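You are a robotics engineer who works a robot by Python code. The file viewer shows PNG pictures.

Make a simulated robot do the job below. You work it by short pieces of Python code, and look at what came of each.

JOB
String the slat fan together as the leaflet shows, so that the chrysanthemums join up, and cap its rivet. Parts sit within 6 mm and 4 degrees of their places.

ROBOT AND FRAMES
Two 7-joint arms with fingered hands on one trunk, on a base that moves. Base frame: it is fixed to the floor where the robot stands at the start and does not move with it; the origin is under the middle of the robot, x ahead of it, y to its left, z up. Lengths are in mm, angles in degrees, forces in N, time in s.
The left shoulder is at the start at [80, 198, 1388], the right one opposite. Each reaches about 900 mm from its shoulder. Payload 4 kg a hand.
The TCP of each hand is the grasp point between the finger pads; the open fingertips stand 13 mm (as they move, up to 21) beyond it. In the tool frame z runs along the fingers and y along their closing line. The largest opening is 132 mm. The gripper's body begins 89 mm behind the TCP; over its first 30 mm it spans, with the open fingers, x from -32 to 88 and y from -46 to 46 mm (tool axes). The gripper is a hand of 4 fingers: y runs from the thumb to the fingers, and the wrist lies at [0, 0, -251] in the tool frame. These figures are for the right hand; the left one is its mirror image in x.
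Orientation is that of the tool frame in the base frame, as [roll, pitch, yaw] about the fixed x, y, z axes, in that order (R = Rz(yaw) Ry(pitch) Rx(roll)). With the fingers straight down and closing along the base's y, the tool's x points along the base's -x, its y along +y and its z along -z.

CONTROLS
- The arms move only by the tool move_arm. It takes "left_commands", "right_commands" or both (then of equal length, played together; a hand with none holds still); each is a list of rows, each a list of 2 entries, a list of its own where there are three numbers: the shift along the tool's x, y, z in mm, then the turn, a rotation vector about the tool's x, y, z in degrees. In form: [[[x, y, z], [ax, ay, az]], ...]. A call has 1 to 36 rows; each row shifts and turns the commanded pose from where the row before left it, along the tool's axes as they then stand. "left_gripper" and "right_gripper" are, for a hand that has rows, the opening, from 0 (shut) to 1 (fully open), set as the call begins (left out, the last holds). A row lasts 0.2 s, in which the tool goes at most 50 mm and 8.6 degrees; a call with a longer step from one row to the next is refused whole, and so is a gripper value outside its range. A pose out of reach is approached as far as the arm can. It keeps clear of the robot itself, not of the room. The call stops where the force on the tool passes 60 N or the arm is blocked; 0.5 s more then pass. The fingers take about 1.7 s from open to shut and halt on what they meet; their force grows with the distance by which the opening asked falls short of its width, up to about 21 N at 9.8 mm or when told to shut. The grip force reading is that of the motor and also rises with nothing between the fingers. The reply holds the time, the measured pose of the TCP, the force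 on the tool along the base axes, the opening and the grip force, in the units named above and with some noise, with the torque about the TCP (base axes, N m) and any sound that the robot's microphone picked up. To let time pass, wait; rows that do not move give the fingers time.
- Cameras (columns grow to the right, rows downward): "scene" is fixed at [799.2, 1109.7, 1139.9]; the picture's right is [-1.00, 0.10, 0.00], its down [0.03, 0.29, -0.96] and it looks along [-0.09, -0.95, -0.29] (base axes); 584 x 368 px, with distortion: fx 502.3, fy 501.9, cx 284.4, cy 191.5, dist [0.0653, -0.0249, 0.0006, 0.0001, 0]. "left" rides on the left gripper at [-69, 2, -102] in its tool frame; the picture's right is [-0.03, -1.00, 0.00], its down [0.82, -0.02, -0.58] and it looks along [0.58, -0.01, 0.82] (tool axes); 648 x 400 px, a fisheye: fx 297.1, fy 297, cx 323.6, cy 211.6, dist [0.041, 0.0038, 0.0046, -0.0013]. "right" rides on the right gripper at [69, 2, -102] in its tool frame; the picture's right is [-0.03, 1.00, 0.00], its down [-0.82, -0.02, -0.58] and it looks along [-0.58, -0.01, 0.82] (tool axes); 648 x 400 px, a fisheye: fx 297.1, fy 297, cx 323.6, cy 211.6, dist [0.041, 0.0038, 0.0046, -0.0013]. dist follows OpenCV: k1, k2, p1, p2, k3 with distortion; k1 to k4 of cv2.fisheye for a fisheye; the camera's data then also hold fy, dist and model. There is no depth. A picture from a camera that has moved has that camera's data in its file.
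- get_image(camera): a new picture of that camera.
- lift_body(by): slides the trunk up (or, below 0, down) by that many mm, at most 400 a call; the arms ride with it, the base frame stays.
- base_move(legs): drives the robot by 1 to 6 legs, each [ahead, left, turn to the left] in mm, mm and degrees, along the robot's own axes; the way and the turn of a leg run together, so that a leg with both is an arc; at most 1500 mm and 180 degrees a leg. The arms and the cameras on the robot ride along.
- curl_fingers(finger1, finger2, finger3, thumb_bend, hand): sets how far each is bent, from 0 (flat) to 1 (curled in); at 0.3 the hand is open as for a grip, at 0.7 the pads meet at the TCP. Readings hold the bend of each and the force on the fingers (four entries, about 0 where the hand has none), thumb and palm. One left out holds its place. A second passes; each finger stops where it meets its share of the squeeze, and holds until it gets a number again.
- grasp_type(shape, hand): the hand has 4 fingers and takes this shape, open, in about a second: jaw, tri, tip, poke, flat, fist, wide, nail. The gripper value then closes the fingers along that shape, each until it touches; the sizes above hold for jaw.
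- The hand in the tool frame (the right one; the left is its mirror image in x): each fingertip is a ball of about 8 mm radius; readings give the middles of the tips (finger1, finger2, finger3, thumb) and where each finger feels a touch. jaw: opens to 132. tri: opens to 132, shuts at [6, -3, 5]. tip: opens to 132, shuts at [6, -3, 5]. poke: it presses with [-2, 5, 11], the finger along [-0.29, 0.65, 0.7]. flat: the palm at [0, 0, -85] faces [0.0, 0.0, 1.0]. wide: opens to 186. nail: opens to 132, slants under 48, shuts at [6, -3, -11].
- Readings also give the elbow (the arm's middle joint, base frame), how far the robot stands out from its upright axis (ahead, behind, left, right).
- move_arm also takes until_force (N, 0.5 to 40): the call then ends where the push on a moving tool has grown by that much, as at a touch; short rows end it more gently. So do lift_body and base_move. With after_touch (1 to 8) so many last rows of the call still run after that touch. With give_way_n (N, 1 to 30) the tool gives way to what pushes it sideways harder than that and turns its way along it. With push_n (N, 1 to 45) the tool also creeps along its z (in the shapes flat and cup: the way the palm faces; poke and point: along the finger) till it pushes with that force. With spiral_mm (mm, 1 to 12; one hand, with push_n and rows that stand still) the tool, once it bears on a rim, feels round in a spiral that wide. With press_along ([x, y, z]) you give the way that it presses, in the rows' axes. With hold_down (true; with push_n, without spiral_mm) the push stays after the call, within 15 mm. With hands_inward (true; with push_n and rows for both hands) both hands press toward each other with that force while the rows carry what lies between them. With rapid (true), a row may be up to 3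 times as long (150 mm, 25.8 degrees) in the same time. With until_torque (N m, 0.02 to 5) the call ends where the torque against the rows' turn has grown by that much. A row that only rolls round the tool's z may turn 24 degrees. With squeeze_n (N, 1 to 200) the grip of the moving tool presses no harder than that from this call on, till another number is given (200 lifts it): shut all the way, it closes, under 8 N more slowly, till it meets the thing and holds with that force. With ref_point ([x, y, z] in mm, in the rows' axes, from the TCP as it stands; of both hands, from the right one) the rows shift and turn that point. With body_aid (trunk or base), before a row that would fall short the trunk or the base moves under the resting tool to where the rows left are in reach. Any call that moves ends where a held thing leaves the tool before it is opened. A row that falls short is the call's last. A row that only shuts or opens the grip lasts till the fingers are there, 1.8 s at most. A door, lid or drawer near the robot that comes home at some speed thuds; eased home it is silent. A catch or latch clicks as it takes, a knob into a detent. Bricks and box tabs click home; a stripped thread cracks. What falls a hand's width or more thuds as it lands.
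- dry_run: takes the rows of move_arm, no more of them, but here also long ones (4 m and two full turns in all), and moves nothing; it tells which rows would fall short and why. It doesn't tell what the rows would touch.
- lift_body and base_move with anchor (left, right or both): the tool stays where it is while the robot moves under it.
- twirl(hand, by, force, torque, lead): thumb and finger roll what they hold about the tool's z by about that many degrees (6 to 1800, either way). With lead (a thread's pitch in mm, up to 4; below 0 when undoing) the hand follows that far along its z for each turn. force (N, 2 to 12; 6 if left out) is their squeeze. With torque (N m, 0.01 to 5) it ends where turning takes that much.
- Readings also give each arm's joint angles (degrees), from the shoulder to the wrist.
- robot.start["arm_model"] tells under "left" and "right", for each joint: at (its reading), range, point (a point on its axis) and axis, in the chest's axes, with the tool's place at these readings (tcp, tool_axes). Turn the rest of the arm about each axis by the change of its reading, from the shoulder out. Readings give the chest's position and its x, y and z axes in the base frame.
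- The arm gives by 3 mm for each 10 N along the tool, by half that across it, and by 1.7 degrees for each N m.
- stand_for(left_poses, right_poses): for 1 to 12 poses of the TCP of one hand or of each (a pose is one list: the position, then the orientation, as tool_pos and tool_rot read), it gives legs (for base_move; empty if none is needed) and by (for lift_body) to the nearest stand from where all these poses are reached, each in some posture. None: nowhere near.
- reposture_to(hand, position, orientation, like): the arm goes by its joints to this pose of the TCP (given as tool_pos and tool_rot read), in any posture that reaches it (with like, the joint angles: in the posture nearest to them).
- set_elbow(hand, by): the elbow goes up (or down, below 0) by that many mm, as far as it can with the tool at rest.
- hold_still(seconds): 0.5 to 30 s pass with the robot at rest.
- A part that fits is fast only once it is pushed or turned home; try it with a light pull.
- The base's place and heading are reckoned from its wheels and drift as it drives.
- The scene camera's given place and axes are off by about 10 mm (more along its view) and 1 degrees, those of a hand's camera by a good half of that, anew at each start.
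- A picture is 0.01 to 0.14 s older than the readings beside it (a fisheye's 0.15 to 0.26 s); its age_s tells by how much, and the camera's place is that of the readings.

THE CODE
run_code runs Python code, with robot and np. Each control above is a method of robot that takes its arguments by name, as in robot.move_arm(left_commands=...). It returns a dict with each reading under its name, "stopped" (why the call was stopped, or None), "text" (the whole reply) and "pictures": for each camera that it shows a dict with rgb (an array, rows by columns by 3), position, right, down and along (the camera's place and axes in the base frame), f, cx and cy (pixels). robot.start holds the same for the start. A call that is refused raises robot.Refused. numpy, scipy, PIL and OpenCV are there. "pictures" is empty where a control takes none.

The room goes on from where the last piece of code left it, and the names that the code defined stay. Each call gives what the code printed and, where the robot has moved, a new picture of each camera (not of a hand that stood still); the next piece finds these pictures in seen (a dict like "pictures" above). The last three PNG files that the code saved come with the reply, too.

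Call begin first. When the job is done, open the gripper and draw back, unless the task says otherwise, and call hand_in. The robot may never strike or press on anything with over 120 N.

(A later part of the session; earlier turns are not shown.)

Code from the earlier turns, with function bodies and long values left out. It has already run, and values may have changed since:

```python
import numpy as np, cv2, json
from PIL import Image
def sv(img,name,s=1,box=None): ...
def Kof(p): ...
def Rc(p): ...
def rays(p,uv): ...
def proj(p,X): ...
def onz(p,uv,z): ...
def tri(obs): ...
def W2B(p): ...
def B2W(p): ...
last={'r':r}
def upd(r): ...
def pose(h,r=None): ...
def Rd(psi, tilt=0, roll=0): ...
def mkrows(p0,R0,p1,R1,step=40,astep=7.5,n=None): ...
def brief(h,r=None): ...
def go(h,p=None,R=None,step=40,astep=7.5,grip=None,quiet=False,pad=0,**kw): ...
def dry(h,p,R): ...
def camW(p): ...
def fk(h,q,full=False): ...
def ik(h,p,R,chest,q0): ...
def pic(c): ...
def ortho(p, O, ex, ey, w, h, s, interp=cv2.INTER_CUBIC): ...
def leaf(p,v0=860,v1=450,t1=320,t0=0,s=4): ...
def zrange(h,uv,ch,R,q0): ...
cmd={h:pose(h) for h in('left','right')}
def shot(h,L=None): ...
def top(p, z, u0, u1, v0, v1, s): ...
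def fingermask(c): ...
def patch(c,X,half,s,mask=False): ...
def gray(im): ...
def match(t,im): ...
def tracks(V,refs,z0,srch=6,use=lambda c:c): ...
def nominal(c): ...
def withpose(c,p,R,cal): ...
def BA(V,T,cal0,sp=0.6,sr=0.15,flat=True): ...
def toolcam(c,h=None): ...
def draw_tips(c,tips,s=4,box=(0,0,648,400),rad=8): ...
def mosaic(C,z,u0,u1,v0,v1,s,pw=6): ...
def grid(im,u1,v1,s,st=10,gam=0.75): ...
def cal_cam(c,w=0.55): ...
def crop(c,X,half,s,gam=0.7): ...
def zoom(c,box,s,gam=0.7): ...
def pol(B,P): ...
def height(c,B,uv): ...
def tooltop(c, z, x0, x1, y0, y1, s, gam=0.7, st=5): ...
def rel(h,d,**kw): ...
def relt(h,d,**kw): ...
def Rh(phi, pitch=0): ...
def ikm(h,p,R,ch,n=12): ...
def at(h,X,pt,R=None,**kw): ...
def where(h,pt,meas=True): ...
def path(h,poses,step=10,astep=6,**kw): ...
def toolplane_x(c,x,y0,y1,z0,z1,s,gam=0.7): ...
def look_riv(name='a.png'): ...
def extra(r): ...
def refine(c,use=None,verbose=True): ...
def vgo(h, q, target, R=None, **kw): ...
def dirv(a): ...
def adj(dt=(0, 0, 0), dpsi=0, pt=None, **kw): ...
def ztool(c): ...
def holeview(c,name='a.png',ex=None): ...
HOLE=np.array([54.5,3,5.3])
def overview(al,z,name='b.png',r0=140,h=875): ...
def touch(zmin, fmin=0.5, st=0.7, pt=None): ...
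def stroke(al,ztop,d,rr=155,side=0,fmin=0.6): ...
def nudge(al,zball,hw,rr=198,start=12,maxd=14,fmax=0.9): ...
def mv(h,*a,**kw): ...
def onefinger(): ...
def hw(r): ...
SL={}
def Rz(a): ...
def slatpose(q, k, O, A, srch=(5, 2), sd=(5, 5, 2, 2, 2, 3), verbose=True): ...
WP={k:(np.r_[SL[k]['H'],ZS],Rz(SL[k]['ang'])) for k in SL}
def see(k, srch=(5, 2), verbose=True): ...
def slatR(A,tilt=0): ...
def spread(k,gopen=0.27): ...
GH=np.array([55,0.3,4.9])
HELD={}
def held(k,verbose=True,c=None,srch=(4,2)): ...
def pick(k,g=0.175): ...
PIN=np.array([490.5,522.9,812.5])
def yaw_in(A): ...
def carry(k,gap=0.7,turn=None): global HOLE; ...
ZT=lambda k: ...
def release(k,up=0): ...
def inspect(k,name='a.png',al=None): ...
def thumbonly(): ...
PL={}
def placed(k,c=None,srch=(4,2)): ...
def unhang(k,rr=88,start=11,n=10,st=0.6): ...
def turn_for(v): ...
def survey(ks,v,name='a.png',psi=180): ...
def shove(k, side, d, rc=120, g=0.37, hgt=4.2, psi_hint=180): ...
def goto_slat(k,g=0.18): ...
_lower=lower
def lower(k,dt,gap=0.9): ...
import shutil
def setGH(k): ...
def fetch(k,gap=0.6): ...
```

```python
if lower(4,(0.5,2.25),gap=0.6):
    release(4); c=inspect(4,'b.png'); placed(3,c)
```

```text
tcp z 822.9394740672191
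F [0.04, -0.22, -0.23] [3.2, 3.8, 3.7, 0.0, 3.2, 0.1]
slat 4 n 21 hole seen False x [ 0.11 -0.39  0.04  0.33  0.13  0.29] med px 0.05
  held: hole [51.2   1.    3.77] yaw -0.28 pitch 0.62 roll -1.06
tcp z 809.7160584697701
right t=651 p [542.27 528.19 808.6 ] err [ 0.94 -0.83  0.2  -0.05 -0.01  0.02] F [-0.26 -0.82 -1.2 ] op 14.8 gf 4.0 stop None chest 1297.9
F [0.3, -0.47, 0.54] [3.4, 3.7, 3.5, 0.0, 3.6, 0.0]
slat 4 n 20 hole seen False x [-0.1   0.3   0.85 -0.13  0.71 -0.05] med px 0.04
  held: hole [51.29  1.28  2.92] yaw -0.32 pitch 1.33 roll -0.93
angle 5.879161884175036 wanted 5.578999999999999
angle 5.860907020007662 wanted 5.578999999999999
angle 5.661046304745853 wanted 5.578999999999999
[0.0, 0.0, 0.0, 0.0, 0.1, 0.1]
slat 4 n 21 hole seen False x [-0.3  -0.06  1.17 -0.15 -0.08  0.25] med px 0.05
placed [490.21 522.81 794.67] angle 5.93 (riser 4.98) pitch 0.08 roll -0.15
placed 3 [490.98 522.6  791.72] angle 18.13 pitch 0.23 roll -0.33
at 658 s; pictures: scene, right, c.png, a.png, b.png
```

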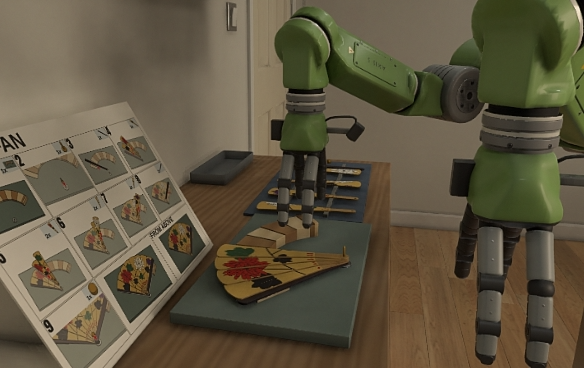

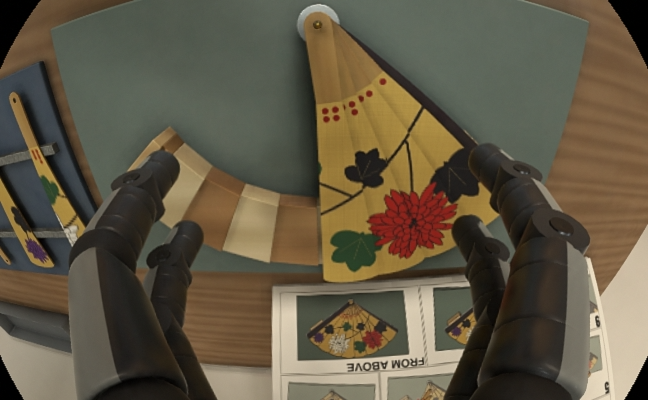

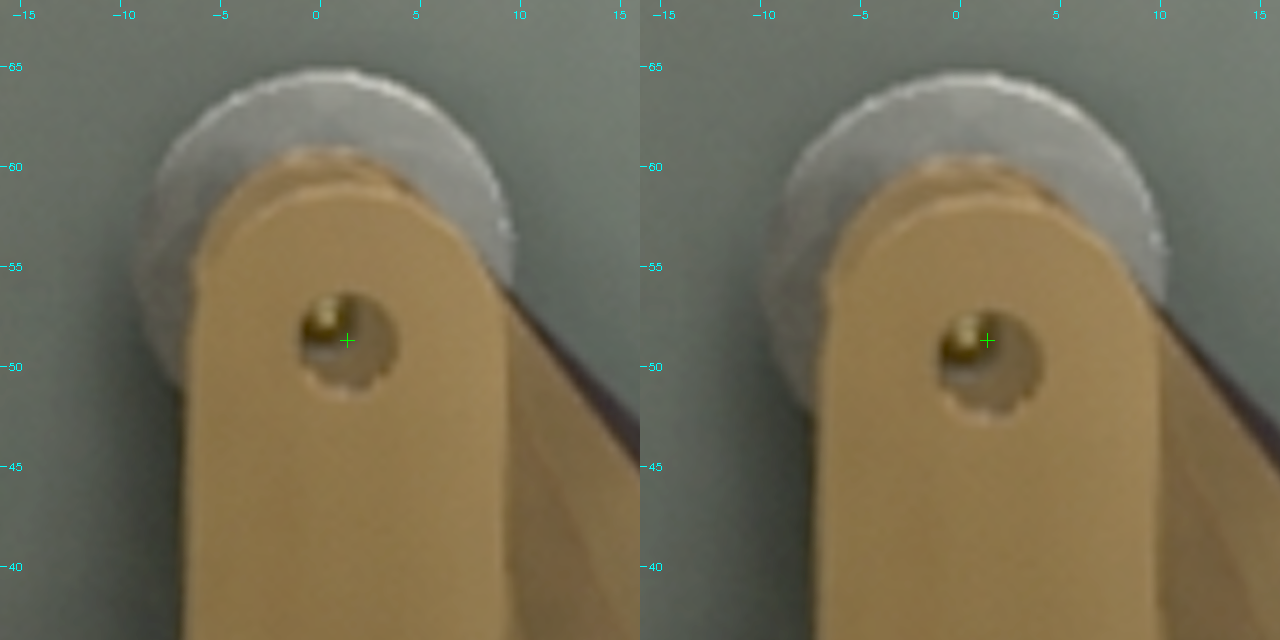

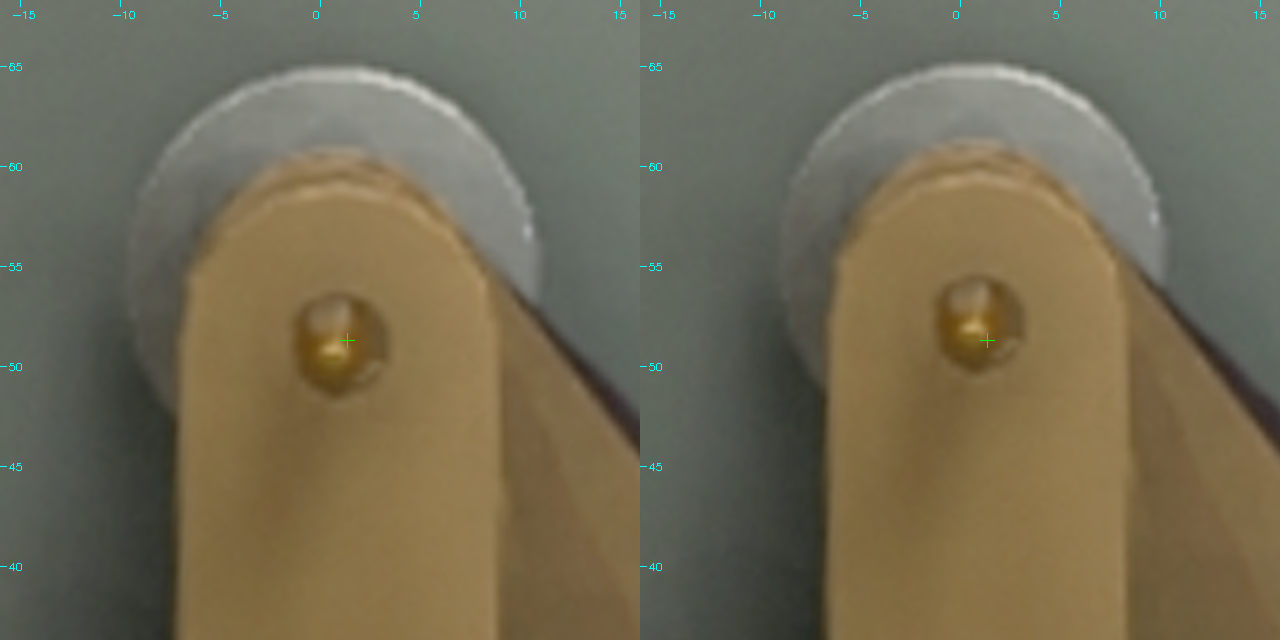

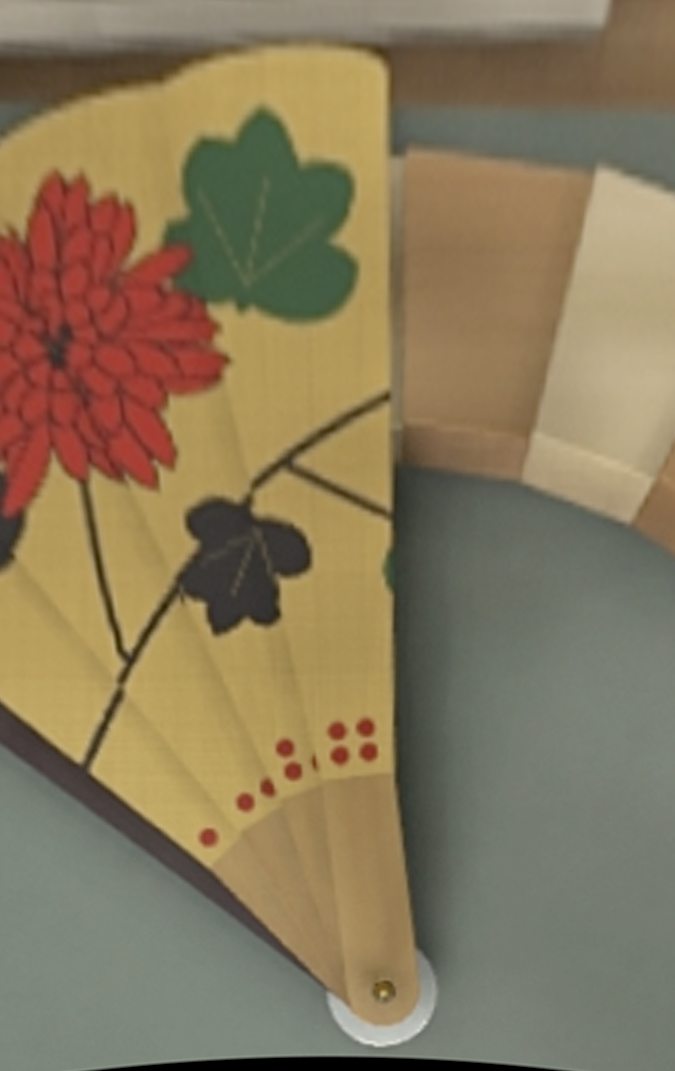

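```python
AL={k:43.6-12.97*(k-1) for k in range(1,9)}
ZT=lambda k: 785.0+2.35*k
def snug(k,rr=95,start=10,n=14,st=0.6,goal=0.3):
    r=mv('right',grip=0.33,pad=6,quiet=True); f=np.array([-18.0,r['right_opening']/2+8.3,5.0])
    a=np.degrees(np.arctan2(PL[k][1][1,0],PL[k][1][0,0])) if k in PL else AL[k]+1
    R=Rd(180+a,3,3); nn=dirv(a+90)
    X=np.r_[(PIN+dirv(a)*rr+nn*(hw(rr)+start))[:2],ZT(k-1)+8.5+2.5]
    at('right',X+[0,0,25],f,R,step=25,quiet=True)
    r=at('right',X,f,R,step=4,pad=3,quiet=True); placed(k)
    for i in range(10):
        if max(r['right_finger forces'])>0.3: break
        r=rel('right',[0,0,-0.6],pad=3,quiet=True)
    print('touch',where('right',f),r['right_finger forces'])
    for i in range(3):
        r=rel('right',[0,0,0.6],pad=3,quiet=True)
        if max(r['right_finger forces'])<0.2: break
    for i in range(n):
        r=rel('right',-nn*st,pad=3,quiet=True); print(r['right_finger forces'][:2],end=' '); a=placed(k)
        if a[0]<AL[k]+goal or max(r['right_finger forces'])>1.2: break
    c=shot('right')
    rel('right',nn*1.5+[0,0,3],step=2,quiet=True); rel('right',[0,0,40],step=10,quiet=True); return c
c1=snug(4)
Image.fromarray(zoom(c1,(200,100,440,340),4)).save('b.png')
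c=inspect(4); placed(3,c)
```

```text
placed 4 [489.63 523.6  794.1 ] angle 5.85 pitch 0.12 roll -0.00
touch [582.92 552.57 801.02] [0.0, 0.5, 0.0, 0.0, 0.0, 0.0]
[0.0, 0.2] placed 4 [490.67 523.18 794.59] angle 6.00 pitch 0.22 roll -0.10
[0.0, 0.3] placed 4 [490.69 523.1  794.45] angle 6.02 pitch 0.37 roll -0.05
[0.0, 0.3] placed 4 [490.   522.87 794.62] angle 6.12 pitch 0.42 roll -0.10
[0.0, 0.2] placed 4 [489.54 523.4  794.37] angle 6.03 pitch 0.35 roll -0.04
[0.1, 0.5] placed 4 [489.48 523.24 794.51] angle 6.04 pitch 0.26 roll -0.04
[0.1, 0.0] placed 4 [490.58 522.46 794.04] angle 5.86 pitch 0.45 roll -0.08
[0.0, 0.5] placed 4 [490.46 523.25 794.59] angle 5.55 pitch 0.38 roll -0.10
[0.0, 0.0] placed 4 [490.42 523.26 794.66] angle 5.01 pitch 0.51 roll 0.13
[0.0, 0.5] placed 4 [490.42 523.22 794.88] angle 4.81 pitch 0.35 roll -0.14
slat 4 n 21 hole seen False x [ 1.23 -0.42  0.8  -0.16 -0.19 -0.54] med px 0.05
placed [491.77 522.6  795.2 ] angle 4.85 (riser 4.69) pitch 0.19 roll -0.16
placed 3 [492.17 522.32 793.32] angle 17.99 pitch 0.12 roll -0.54
at 681 s; pictures: scene, right, b.png, a.png
```

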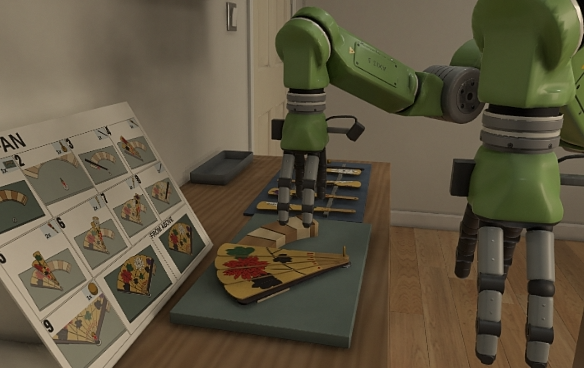

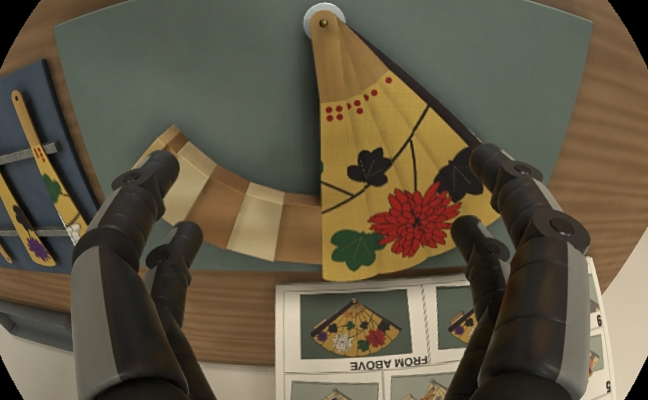

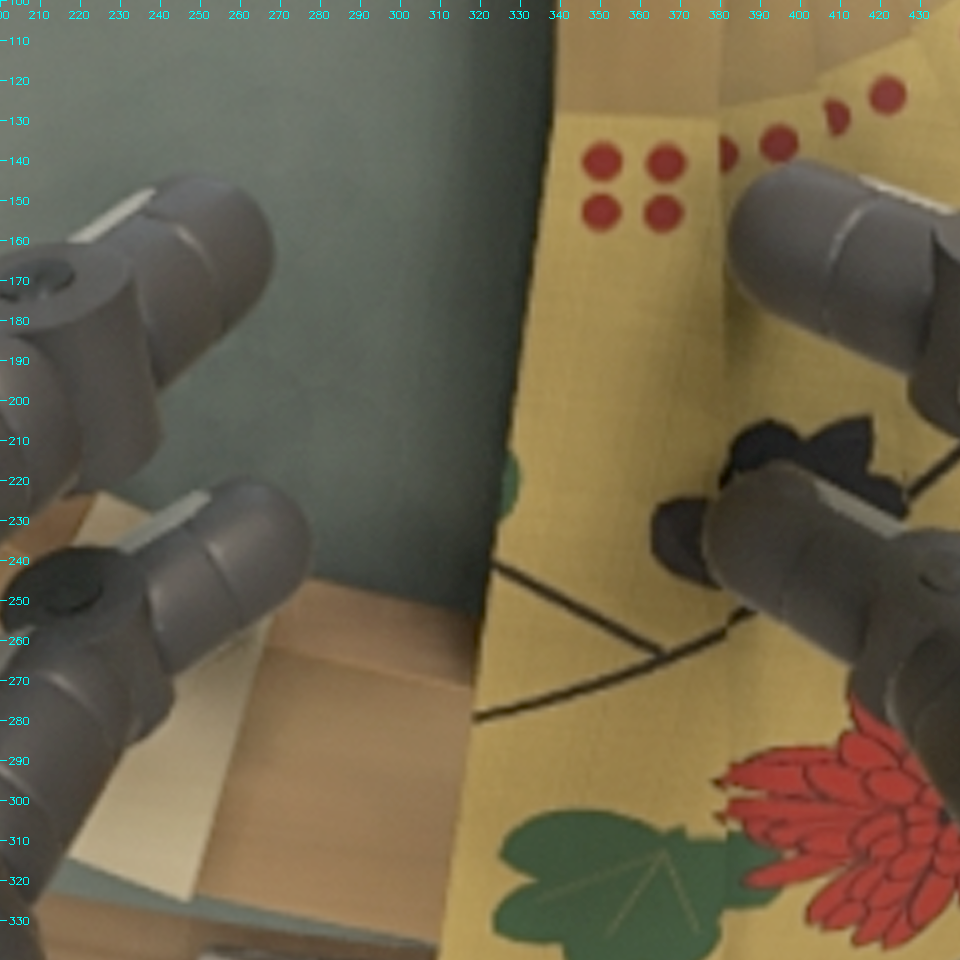

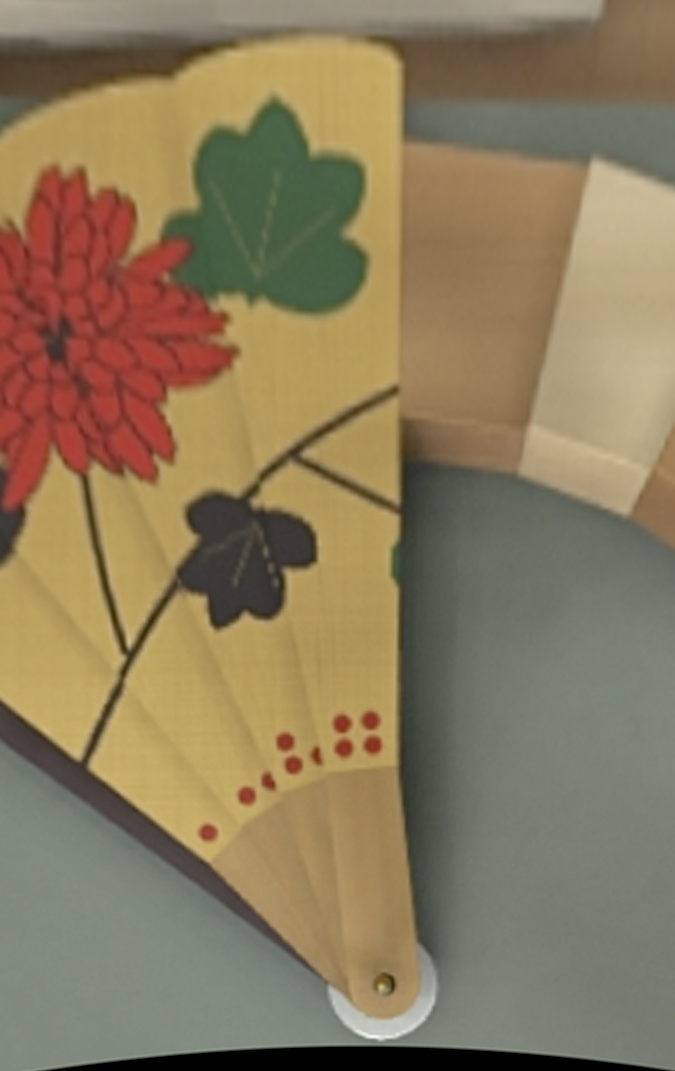

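```python
fetch(5)
```

```text
GH [55.   0.3  4.9]
[-6.9, -4.2, 24.8, 87.7, 126.9, 138.6, 42.2]
slat 5 n 29 hole seen True x [-1.21  0.59  1.06  0.12 -0.06  0.08] med px 0.09
  hole in tool [55.34  1.3  26.76] yaw 0.00 pitch -0.03 roll -0.25
[0.0, 0.1, 0.0, 0.0, 0.0, 0.0] 22.7
slat 5 n 29 hole seen True x [-0.14 -0.67  0.74  0.09 -0.04 -0.01] med px 0.06
  hole in tool [54.98  0.56  8.25] yaw -0.01 pitch -0.07 roll -0.48
  z 5.13 [0.1, 0.1, 0.0, 0.1, 0.0, 0.0]
  z 5.09 [0.5, 0.5, 0.5, 0.0, 0.0, 0.1]
[3.5, 4.3, 6.3, 0.0, 3.4, 0.0] 14.7
slat 5 n 29 hole seen True x [ 0.42 -0.38  0.3  -0.1   0.15  0.49] med px 0.06
  held: hole [55.06 -0.29  4.79] yaw 0.49 pitch 0.10 roll -0.46
[3.6, 4.4, 4.6, 0.0, 3.3, 0.0] 14.7
slat 5 n 29 hole seen True x [ 0.04 -0.07  0.27 -0.06  0.31  0.08] med px 0.05
  held: hole [55.02 -0.36  4.53] yaw 0.58 pitch 0.41 roll -0.40
right t=697 [557.66 513.77 834.  ] err [-1.22  0.28 -1.03] F [-0.29 -0.09  0.2 ] op 14.4 [3.6, 4.1, 4.3, 0.0, 3.2, 0.0]
[]
slat 5 n 29 hole seen True x [-0.03 -0.08  0.6  -0.65  0.53  0.1 ] med px 0.08
  held: hole [55.05 -0.45  3.93] yaw 0.68 pitch 0.94 roll 0.25
slat 5 n 29 hole seen True x [ 0.09 -0.01 -0.15 -0.01 -0.03  0.01] med px 0.07
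  held: hole [54.96 -0.46  4.08] yaw 0.69 pitch 0.90 roll 0.26
tcp z 823.8795190592612
at 699 s; pictures: scene, right, a.png, b.png
```

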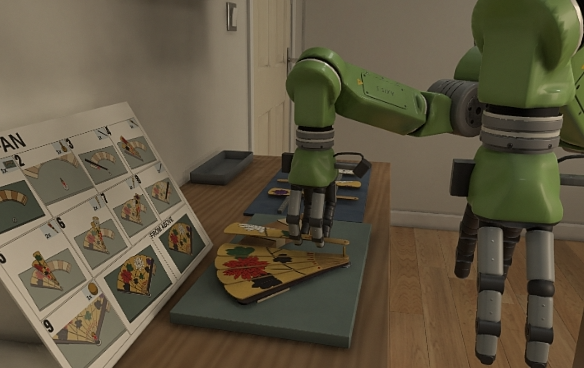

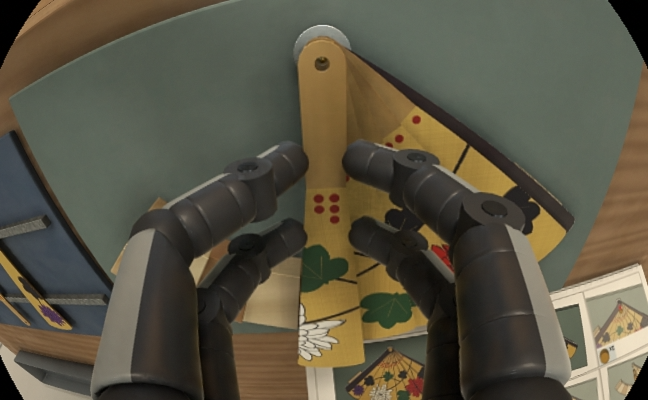

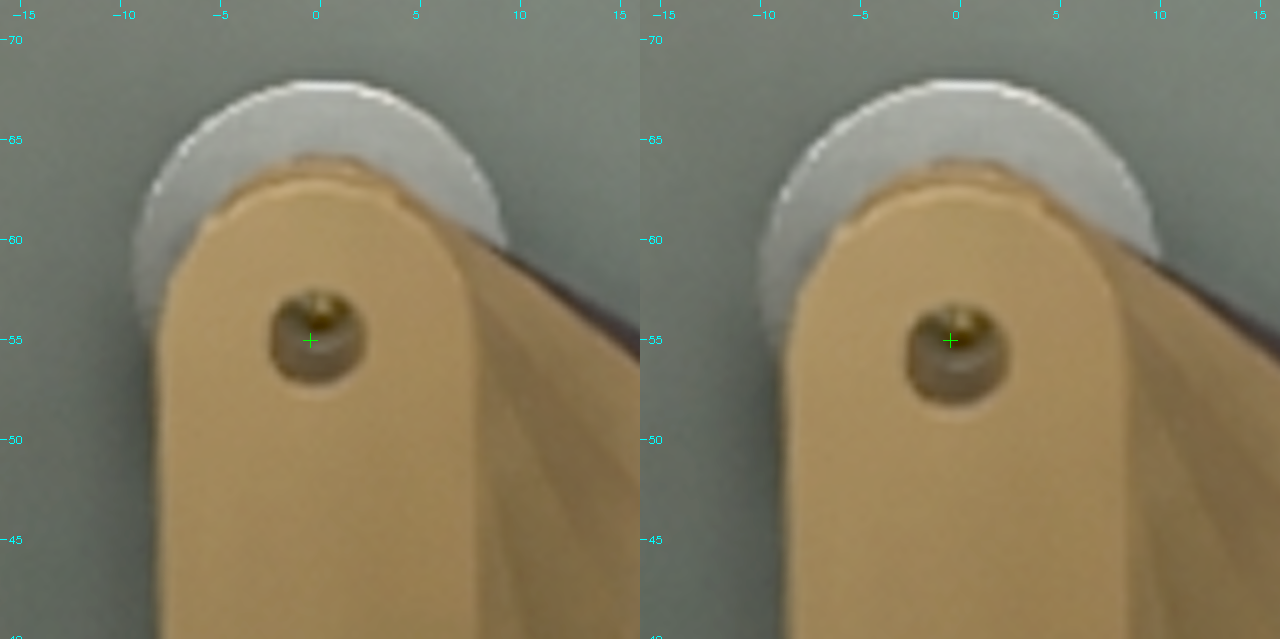

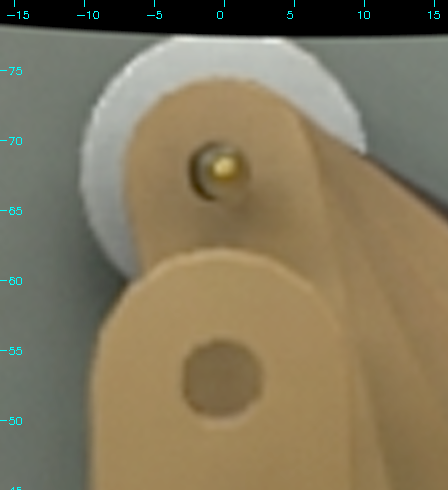

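```python
def lower(k,dt,gap=0.6,above=15.8):
    global HOLE
    adj([dt[0],dt[1],2],step=1.5,pad=2,quiet=True)
    zend=ZT(k-1)+above
    p=cmd['right'][0].copy(); p[2]=zend+1.5
    r=mv('right',p,step=1.5,pad=3,quiet=True); print('F',r['right_mean force'],r['right_finger forces'])
    O,A,c=held(k); holeview(c)
    if abs(O[2]-HOLE[2])>1.6 or r['right_mean force'][2]>1.2: print('CHECK: may sit on the pin'); return False
    p=cmd['right'][0].copy(); p[2]=zend
    r=mv('right',p,step=1,pad=3); print('F',r['right_mean force'],r['right_finger forces'])
    if r['right_mean force'][2]>0.9: r=rel('right',[0,0,1.2],pad=3,quiet=True); print('F',r['right_mean force'],r['right_finger forces'])
    for i in range(3):
        O,A,c=held(k,verbose=(i==0)); HOLE=O.copy(); Aw=pose('right')[1]@A; a=np.degrees(np.arctan2(Aw[1,0],Aw[0,0])); print('angle',a,'wanted',AL[k]+gap)
        if abs(AL[k]+gap-a)<0.25: break
        adj(dpsi=AL[k]+gap-a,pad=3,quiet=True)
    return True
if lower(5,(0.8,0.3)):
    release(5); c=inspect(5,'b.png'); placed(4,c)
```

```text
F [-0.34, -0.43, -0.1] [3.6, 4.1, 4.3, 0.0, 3.4, 0.0]
slat 5 n 28 hole seen False x [ 0.15 -0.41 -0.17  0.07  0.01  0.32] med px 0.06
  held: hole [54.8  -0.87  4.25] yaw 1.01 pitch 0.91 roll 0.19
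tcp z 812.1302084682269
right t=703 p [546.06 516.91 811.  ] err [ 1.15  0.78  0.8  -0.06 -0.04 -0.07] F [0.1  0.35 0.3 ] op 13.8 gf 4.0 stop None chest 1295.2
F [0.05, -0.13, -0.29] [3.5, 4.3, 4.4, 0.1, 3.5, 0.0]
slat 5 n 28 hole seen False x [ 0.09 -0.48 -0.04  1.57  0.14 -0.07] med px 0.08
  held: hole [54.7  -1.35  4.28] yaw 0.94 pitch 1.06 roll -1.38
angle -7.56427484658375 wanted -7.6800000000000015
[0.0, 0.0, 0.0, 0.0, 0.0, 0.0]
slat 5 n 28 hole seen False x [ 0.35  1.15 -0.79  0.05  0.11 -0.05] med px 0.06
placed [491.   523.99 795.96] angle -7.63 (riser -8.28) pitch -0.11 roll 0.05
placed 4 [491.   523.35 794.22] angle 4.88 pitch -0.03 roll -0.32
at 708 s; pictures: scene, right, a.png, b.png
```

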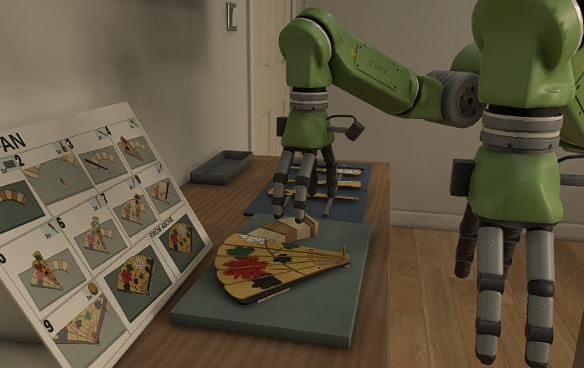

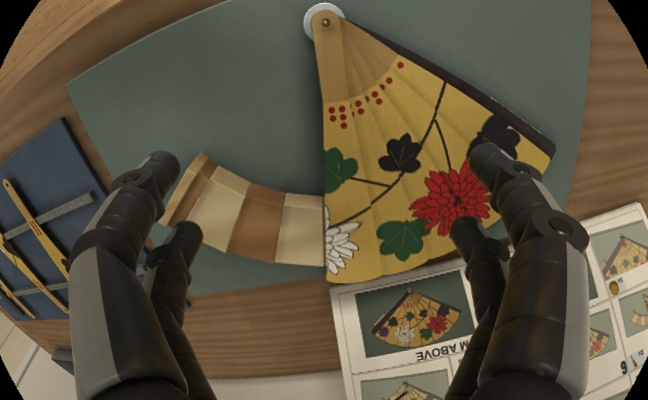

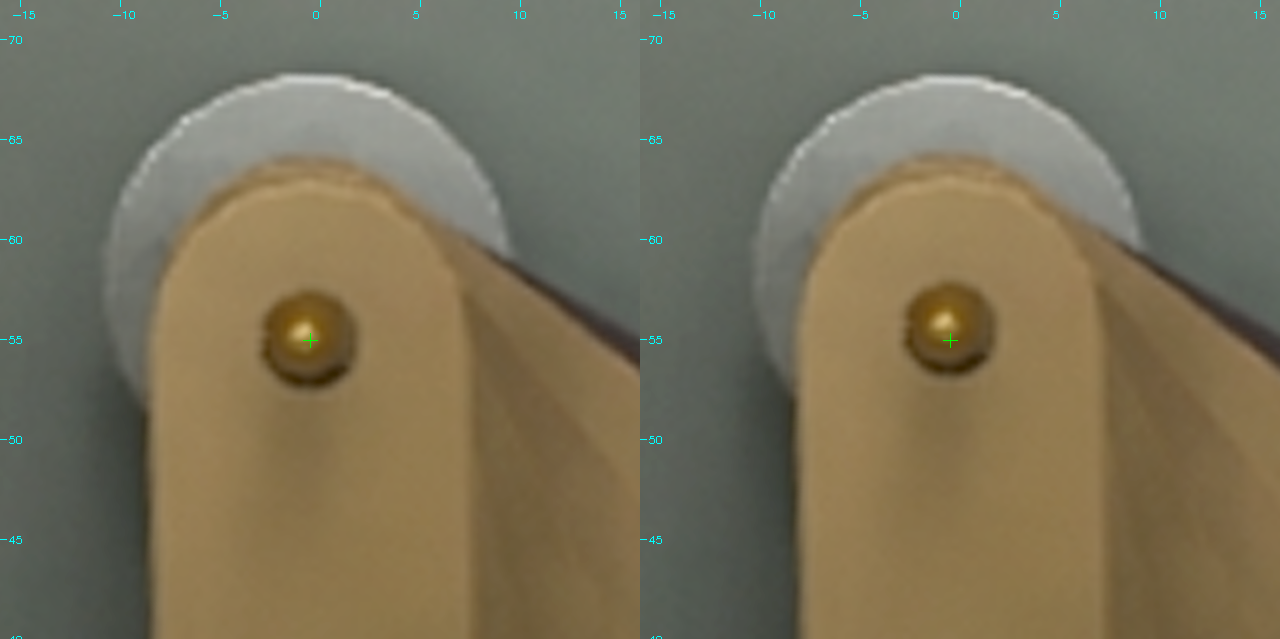

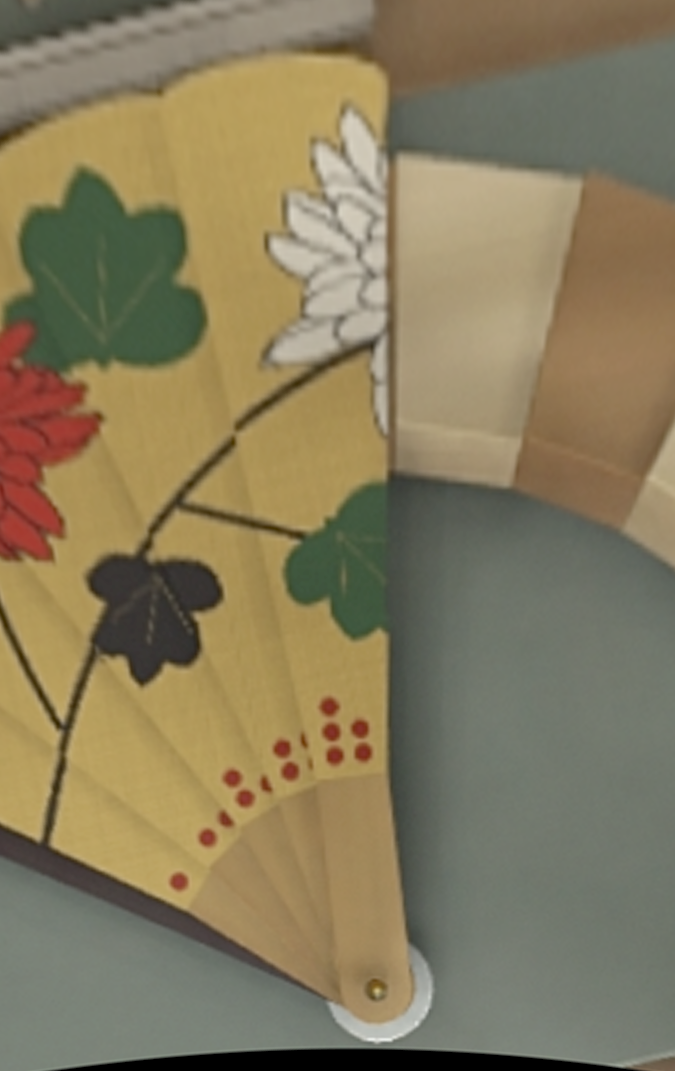

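```python
placed(5,c); c1=snug(5,start=8.5); c=inspect(5,'b.png')
def shove(k,side,d,rc=113,g=0.34,hgt=4.2,psi_hint=180):
    O,A=WP[k]; mv('right',np.r_[(O+A@[rc,0,0])[:2],850],Rd(psi_hint),grip=g,pad=3,quiet=True)
    sl=(hw(rc+18)-hw(rc-18))/36; hm=(hw(rc+18)+hw(rc-18))/2
    def target(O,A):
        e=A@np.array([1,side*sl,0]); e/=np.linalg.norm(e); a=np.degrees(np.arctan2(e[1],e[0]))
        a=a if abs((a-psi_hint+180)%360-180)<90 else a+180
        R=Rd(a); n=side*A[:,1]; n=n-e*(n@e); n/=np.linalg.norm(n); sy=np.sign(R[:,1]@n)
        y=(last['r']['right_opening']/2+8)*sy+0.3
        return O+A@[rc,side*hm,0]+n*7.5+[0,0,hgt],np.array([0,y,5.]),R,n
    X,pt,R,n=target(O,A); at('right',X+[0,0,16],pt,R,step=20,pad=3,quiet=True)
    O,A,c=see(k,verbose=False); X,pt,R,n=target(O,A); at('right',X+[0,0,5],pt,R,step=4,pad=3,quiet=True)
    O,A,c=see(k,verbose=False); X,pt,R,n=target(O,A); r=at('right',X,pt,R,step=2,pad=3,quiet=True); print(r['right_finger forces'])
    r=rel('right',-n*d,step=2.5,pad=2,quiet=True); print(r['right_finger forces'])
    rel('right',n*1.5+[0,0,2],quiet=True); rel('right',[0,0,35],step=12,pad=3,quiet=True)
    WP[k]=(WP[k][0]-n*d*0.7,WP[k][1])
mv('right',[548,330,875],Rd(180),quiet=True)
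shove(6,1,10,rc=55,g=0.28,hgt=4.5)
survey([6,7],-60,'a.png')
```

```text
placed 5 [491.   523.99 795.95] angle -7.63 pitch -0.11 roll 0.07
placed 5 [491.12 523.15 796.31] angle -7.73 pitch 0.05 roll 0.54
touch [587.54 532.69 804.51] [0.0, 0.6, 0.0, 0.0, 0.0, 0.0]
[0.1, 0.0] placed 5 [490.55 524.52 796.24] angle -7.65 pitch 0.39 roll 0.16
[0.0, 0.1] placed 5 [490.06 524.46 794.55] angle -7.65 pitch 0.45 roll 0.37
[0.0, 0.1] placed 5 [490.02 523.89 796.22] angle -7.66 pitch 0.35 roll 0.46
[0.0, 0.0] placed 5 [489.92 523.77 795.62] angle -7.65 pitch 0.48 roll 0.30
[0.0, 0.0] placed 5 [489.94 523.53 795.47] angle -7.65 pitch 0.55 roll 0.39
[0.1, 0.1] placed 5 [490.74 523.49 795.72] angle -7.64 pitch 0.39 roll 0.27
[0.0, 0.0] placed 5 [490.08 523.14 796.2 ] angle -7.65 pitch 0.35 roll 0.35
[0.0, 0.0] placed 5 [490.13 523.13 795.5 ] angle -7.64 pitch 0.45 roll 0.46
[0.0, 0.0] placed 5 [490.49 523.71 794.76] angle -7.63 pitch 0.40 roll 0.36
[0.0, 0.2] placed 5 [490.24 523.41 795.07] angle -7.56 pitch 0.39 roll 0.56
[0.0, 0.6] placed 5 [489.26 523.76 795.95] angle -8.02 pitch 0.29 roll -0.37
slat 5 n 28 hole seen False x [-0.27 -0.09 -1.3   0.43 -0.24 -0.48] med px 0.05
placed [490.22 522.85 795.45] angle -8.06 (riser -8.28) pitch 0.23 roll 0.43
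Traceback (most recent call last):
  File "code87", line 19, in <module>
    shove(6,1,10,rc=55,g=0.28,hgt=4.5)
    ~~~~~^^^^^^^^^^^^^^^^^^^^^^^^^^^^^
  File "code87", line 13, in shove
    O,A,c=see(k,verbose=False); X,pt,R,n=target(O,A); at('right',X+[0,0,5],pt,R,step=4,pad=3,quiet=True)
          ~~~^^^^^^^^^^^^^^^^^
  File "code66", line 5, in see
    c=shot('right'); q=cal_cam(c); O,A=slatpose(q,k,*WP[k],srch=srch,sd=(5,5,2,.5,.5,3),verbose=verbose); WP[k]=(O,A)
                                       ~~~~~~~~^^^^^^^^^^^^^^^^^^^^^^^^^^^^^^^^^^^^^^^^^^^^^^^^^^^^^^^^^
  File "code65", line 37, in slatpose
    if len(Ps)<3: raise RuntimeError('few features %d'%len(Ps))
                  ^^^^^^^^^^^^^^^^^^^^^^^^^^^^^^^^^^^^^^^^^^^^^
RuntimeError: few features 2
at 739 s; pictures: scene, right, b.png
```

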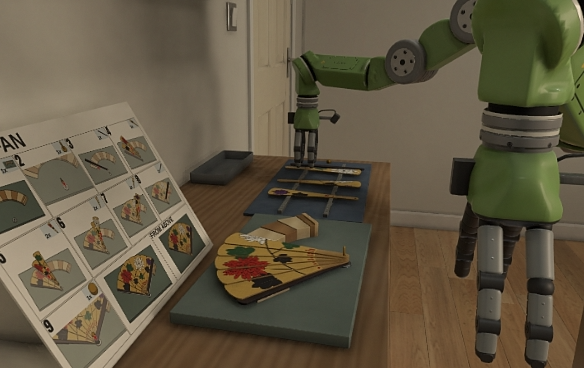

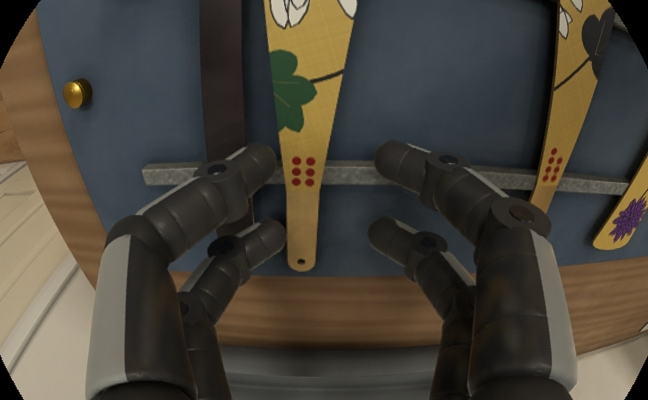

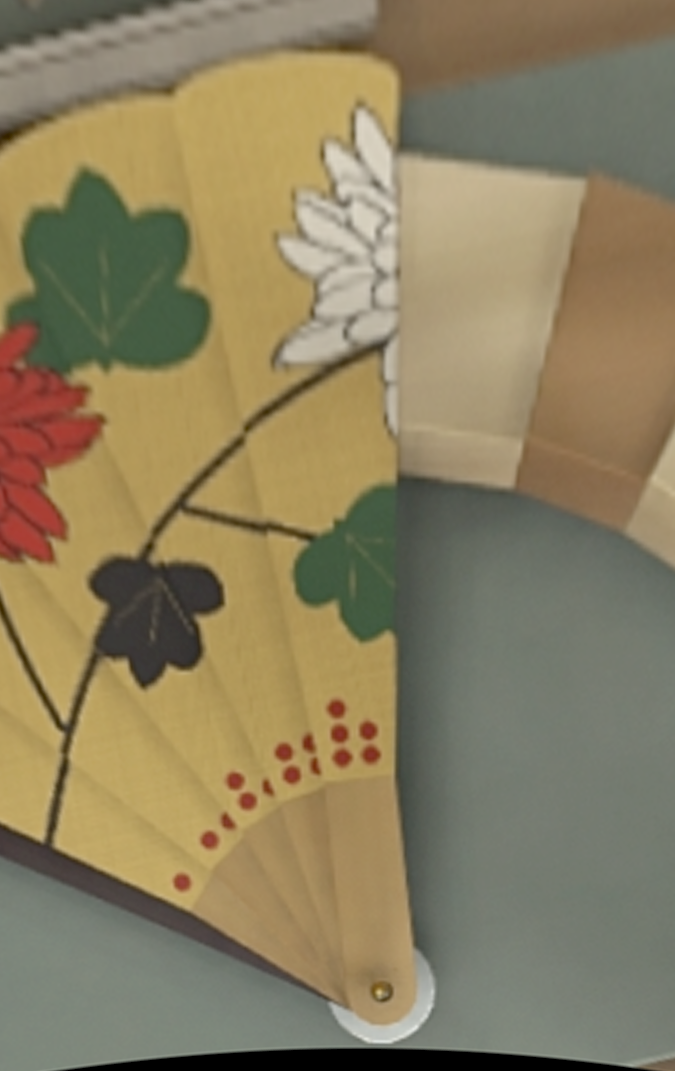

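```python
rs,ss=np.meshgrid(220-np.arange(940)/4,32-np.arange(257)/4,indexing='ij')
for k in SL:
    fs=[np.array([[128,880]])]
    for r0,r1,n,md in((45,75,5,18),(75,125,8,20),(125,200,22,24)):
        msk=((np.abs(ss)<hw(rs)-4.3)&(rs>r0)&(rs<=r1)).astype(np.uint8)
        f=cv2.goodFeaturesToTrack(SL[k]['g'],n,0.08,md,mask=msk,blockSize=13)
        if f is not None: fs.append(f.reshape(-1,2).round().astype(int))
    f=np.vstack(fs); SL[k]['f']=f; SL[k]['P']=np.c_[220-f[:,1]/4,32-f[:,0]/4,np.zeros(len(f))]
see(6,srch=(6,2))
shove(6,1,10,rc=55,g=0.28,hgt=4.5)
survey([6,7],-60,'a.png')
```

```text
slat 6 n 11 hole seen True x [-0.28  1.7  -0.23  0.01 -0.14  0.07] med px 0.05
  hole in tool [-54.31 -14.81  25.72] yaw 175.39 pitch -0.03 roll 0.18
[0.0, 0.0, 0.1, 0.0, 0.1, 0.1]
[0.0, 0.1, 0.1, 0.0, 0.1, 0.0]
6 [707.45 -81.57 777.17] -178.14
7 [700.68  44.79 777.42] -176.65
at 749 s; pictures: scene, right, a.png
```

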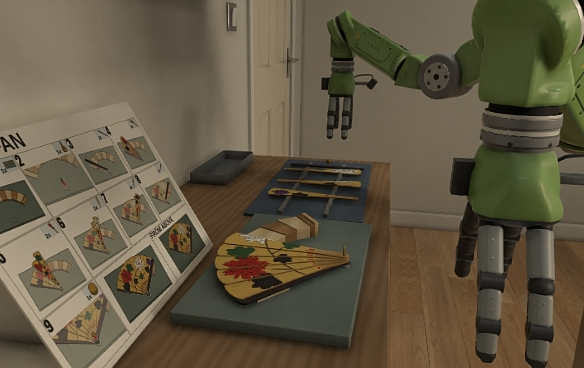

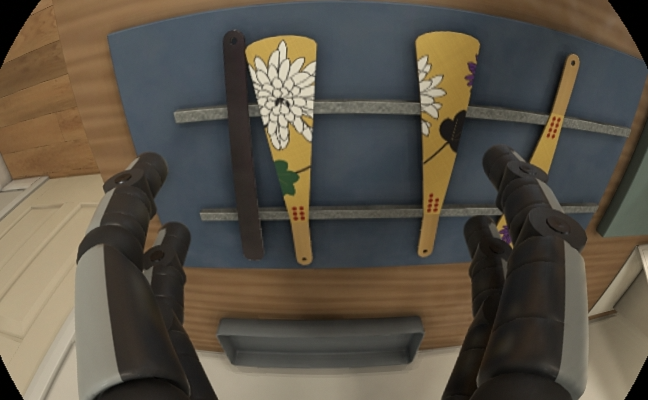

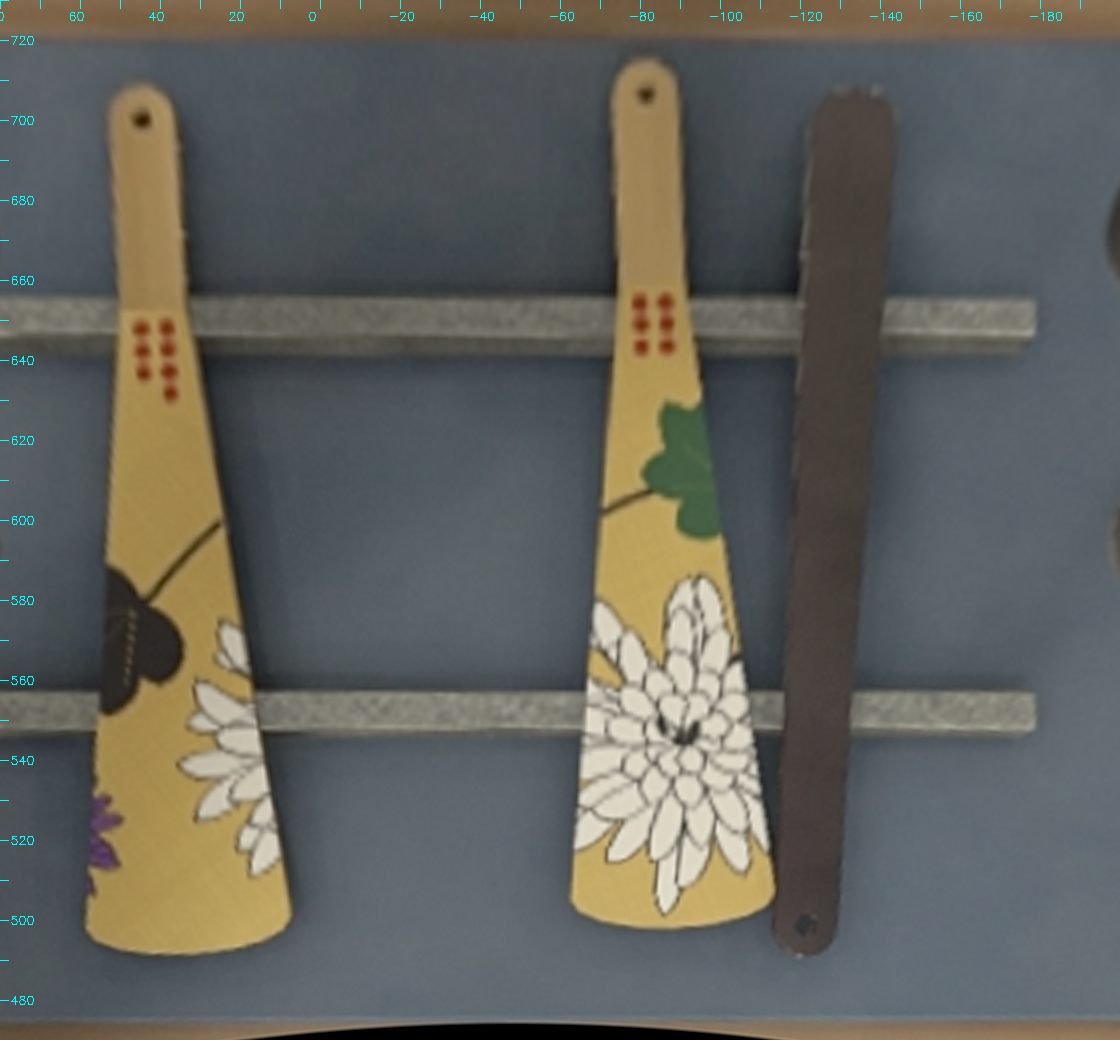

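```python
fetch(6)
```

```text
GH [55.   0.3  4.9]
[30.7, 32.2, 27.3, 27.2, 147.1, 104.4, -155.5]
slat 6 n 33 hole seen True x [ 1.48  0.9   0.5  -0.08  0.05  0.04] med px 0.04
  hole in tool [55.4   0.35 26.51] yaw 0.00 pitch -0.18 roll 0.25
[0.0, 0.0, 0.0, 0.0, 0.0, 0.1] 22.2
slat 6 n 33 hole seen True x [-0.46 -0.65 -0.06  0.11  0.01  0.01] med px 0.05
  hole in tool [55.01  0.3   7.73] yaw 0.04 pitch -0.10 roll 0.12
  z 5.29 [0.1, 0.0, 0.1, 0.1, 0.0, 0.0]
  z 4.91 [0.0, 1.0, 0.4, 0.0, 0.0, 0.1]
[3.4, 4.6, 5.7, 0.1, 3.2, 0.0] 14.5
slat 6 n 33 hole seen True x [ 0.33 -0.44  0.22  0.09  0.14  0.35] med px 0.05
  held: hole [54.17 -0.06  4.68] yaw 0.39 pitch -0.02 roll 0.11
[3.4, 3.9, 4.0, 0.0, 3.3, 0.0] 14.5
slat 6 n 33 hole seen True x [ 0.01 -0.06  0.41  0.55  0.5  -0.01] med px 0.05
  held: hole [54.16 -0.11  4.28] yaw 0.38 pitch 0.48 roll -0.44
right t=776 [557.04 499.51 834.7 ] err [ 2.85  0.88 -0.08] F [ 0.64  0.31 -0.3 ] op 14.4 [3.4, 3.7, 3.8, 0.1, 3.3, 0.0]
[]
slat 6 n 33 hole seen True x [ 0.09 -0.19  0.69 -0.39  0.48  0.32] med px 0.04
  held: hole [54.06 -0.31  3.59] yaw 0.70 pitch 0.96 roll -0.06
slat 6 n 33 hole seen True x [-0.04  0.01  0.09  0.    0.03 -0.  ] med px 0.04
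  held: hole [54.1 -0.3  3.5] yaw 0.70 pitch 0.99 roll -0.06
tcp z 823.6553448941885
at 778 s; pictures: scene, right, a.png, b.png
```

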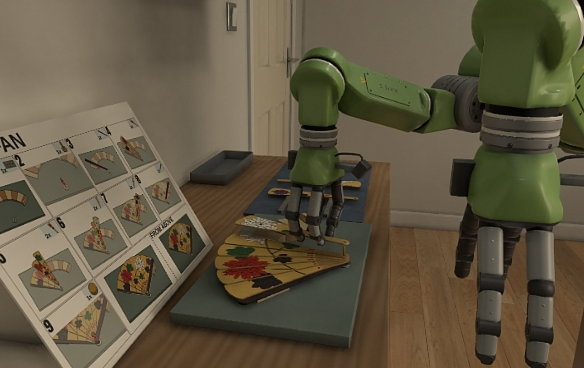

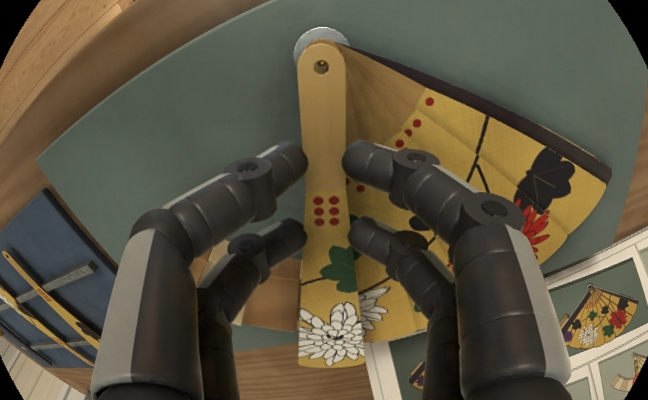

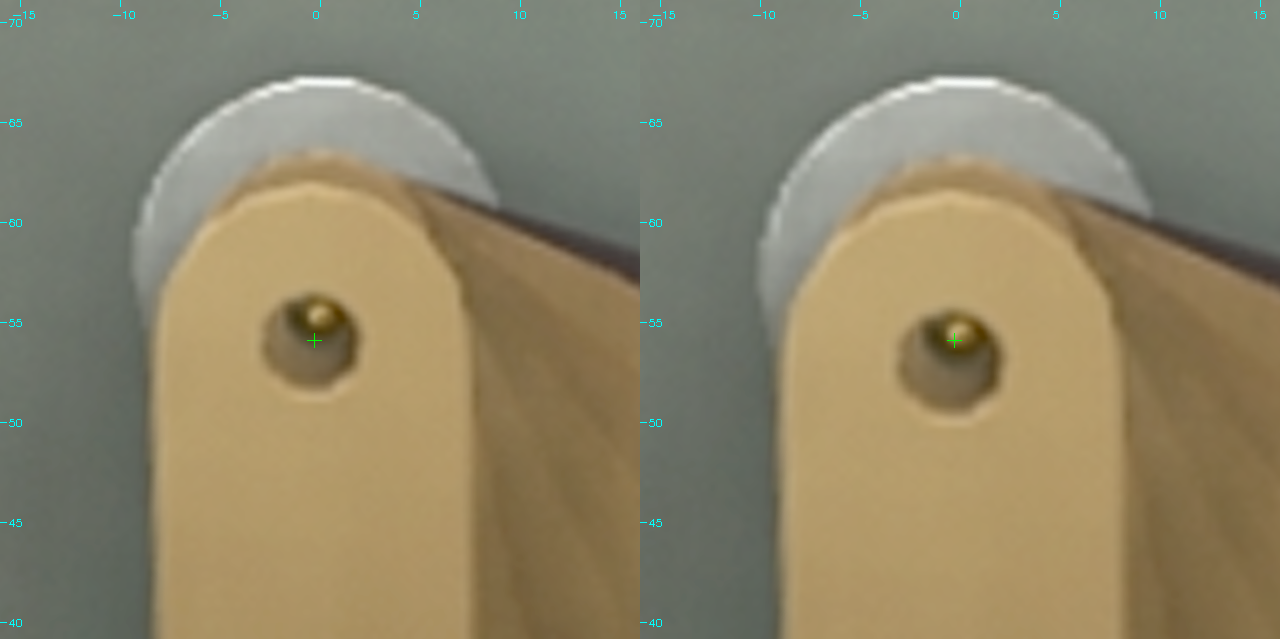

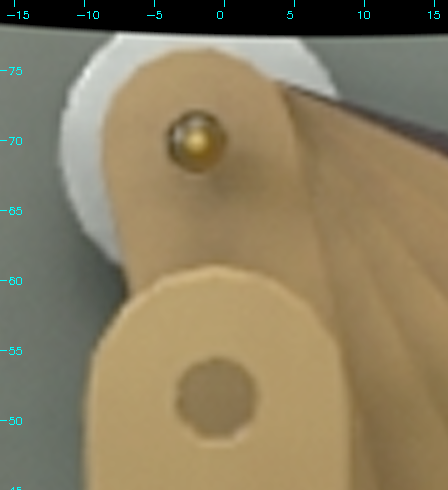

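```python
if lower(6,(0.4,0.4),above=15.3):
    release(6); c=inspect(6,'b.png'); placed(5,c); placed(6,c)
```

```text
F [0.35, -0.51, -0.19] [3.2, 3.8, 3.6, 0.0, 3.6, 0.0]
slat 6 n 33 hole seen True x [ 0.6  -0.42 -0.2   0.04  0.27  0.39] med px 0.05
  held: hole [53.5  -0.71  3.71] yaw 1.09 pitch 1.25 roll -0.11
tcp z 813.0740756423862
right t=782 p [540.05 505.77 812.3 ] err [-0.37  1.    0.25 -0.16 -0.14  0.03] F [0.29 0.41 0.3 ] op 15.2 gf 3.7 stop None chest 1308.2
F [0.3, -0.34, 0.13] [0.0, 0.8, 0.0, 0.0, 0.0, 0.0]
slat 6 n 32 hole seen False x [-0.1   0.14  0.35  0.16  0.47 -0.19] med px 0.05
  held: hole [53.6  -0.57  3.36] yaw 0.90 pitch 1.72 roll -0.27
angle -20.40517085454048 wanted -20.650000000000006
[0.1, 0.1, 0.1, 0.0, 0.0, 0.0]
slat 6 n 32 hole seen False x [-0.61  0.37  0.27 -0.25 -0.06  0.14] med px 0.06
placed [490.06 523.46 799.37] angle -20.41 (riser -21.25) pitch 0.06 roll -0.25
placed 5 [489.83 523.7  796.05] angle -8.30 pitch 0.17 roll 0.72
placed 6 [490.06 523.46 799.37] angle -20.41 pitch 0.06 roll -0.28
at 786 s; pictures: scene, right, a.png, b.png
```

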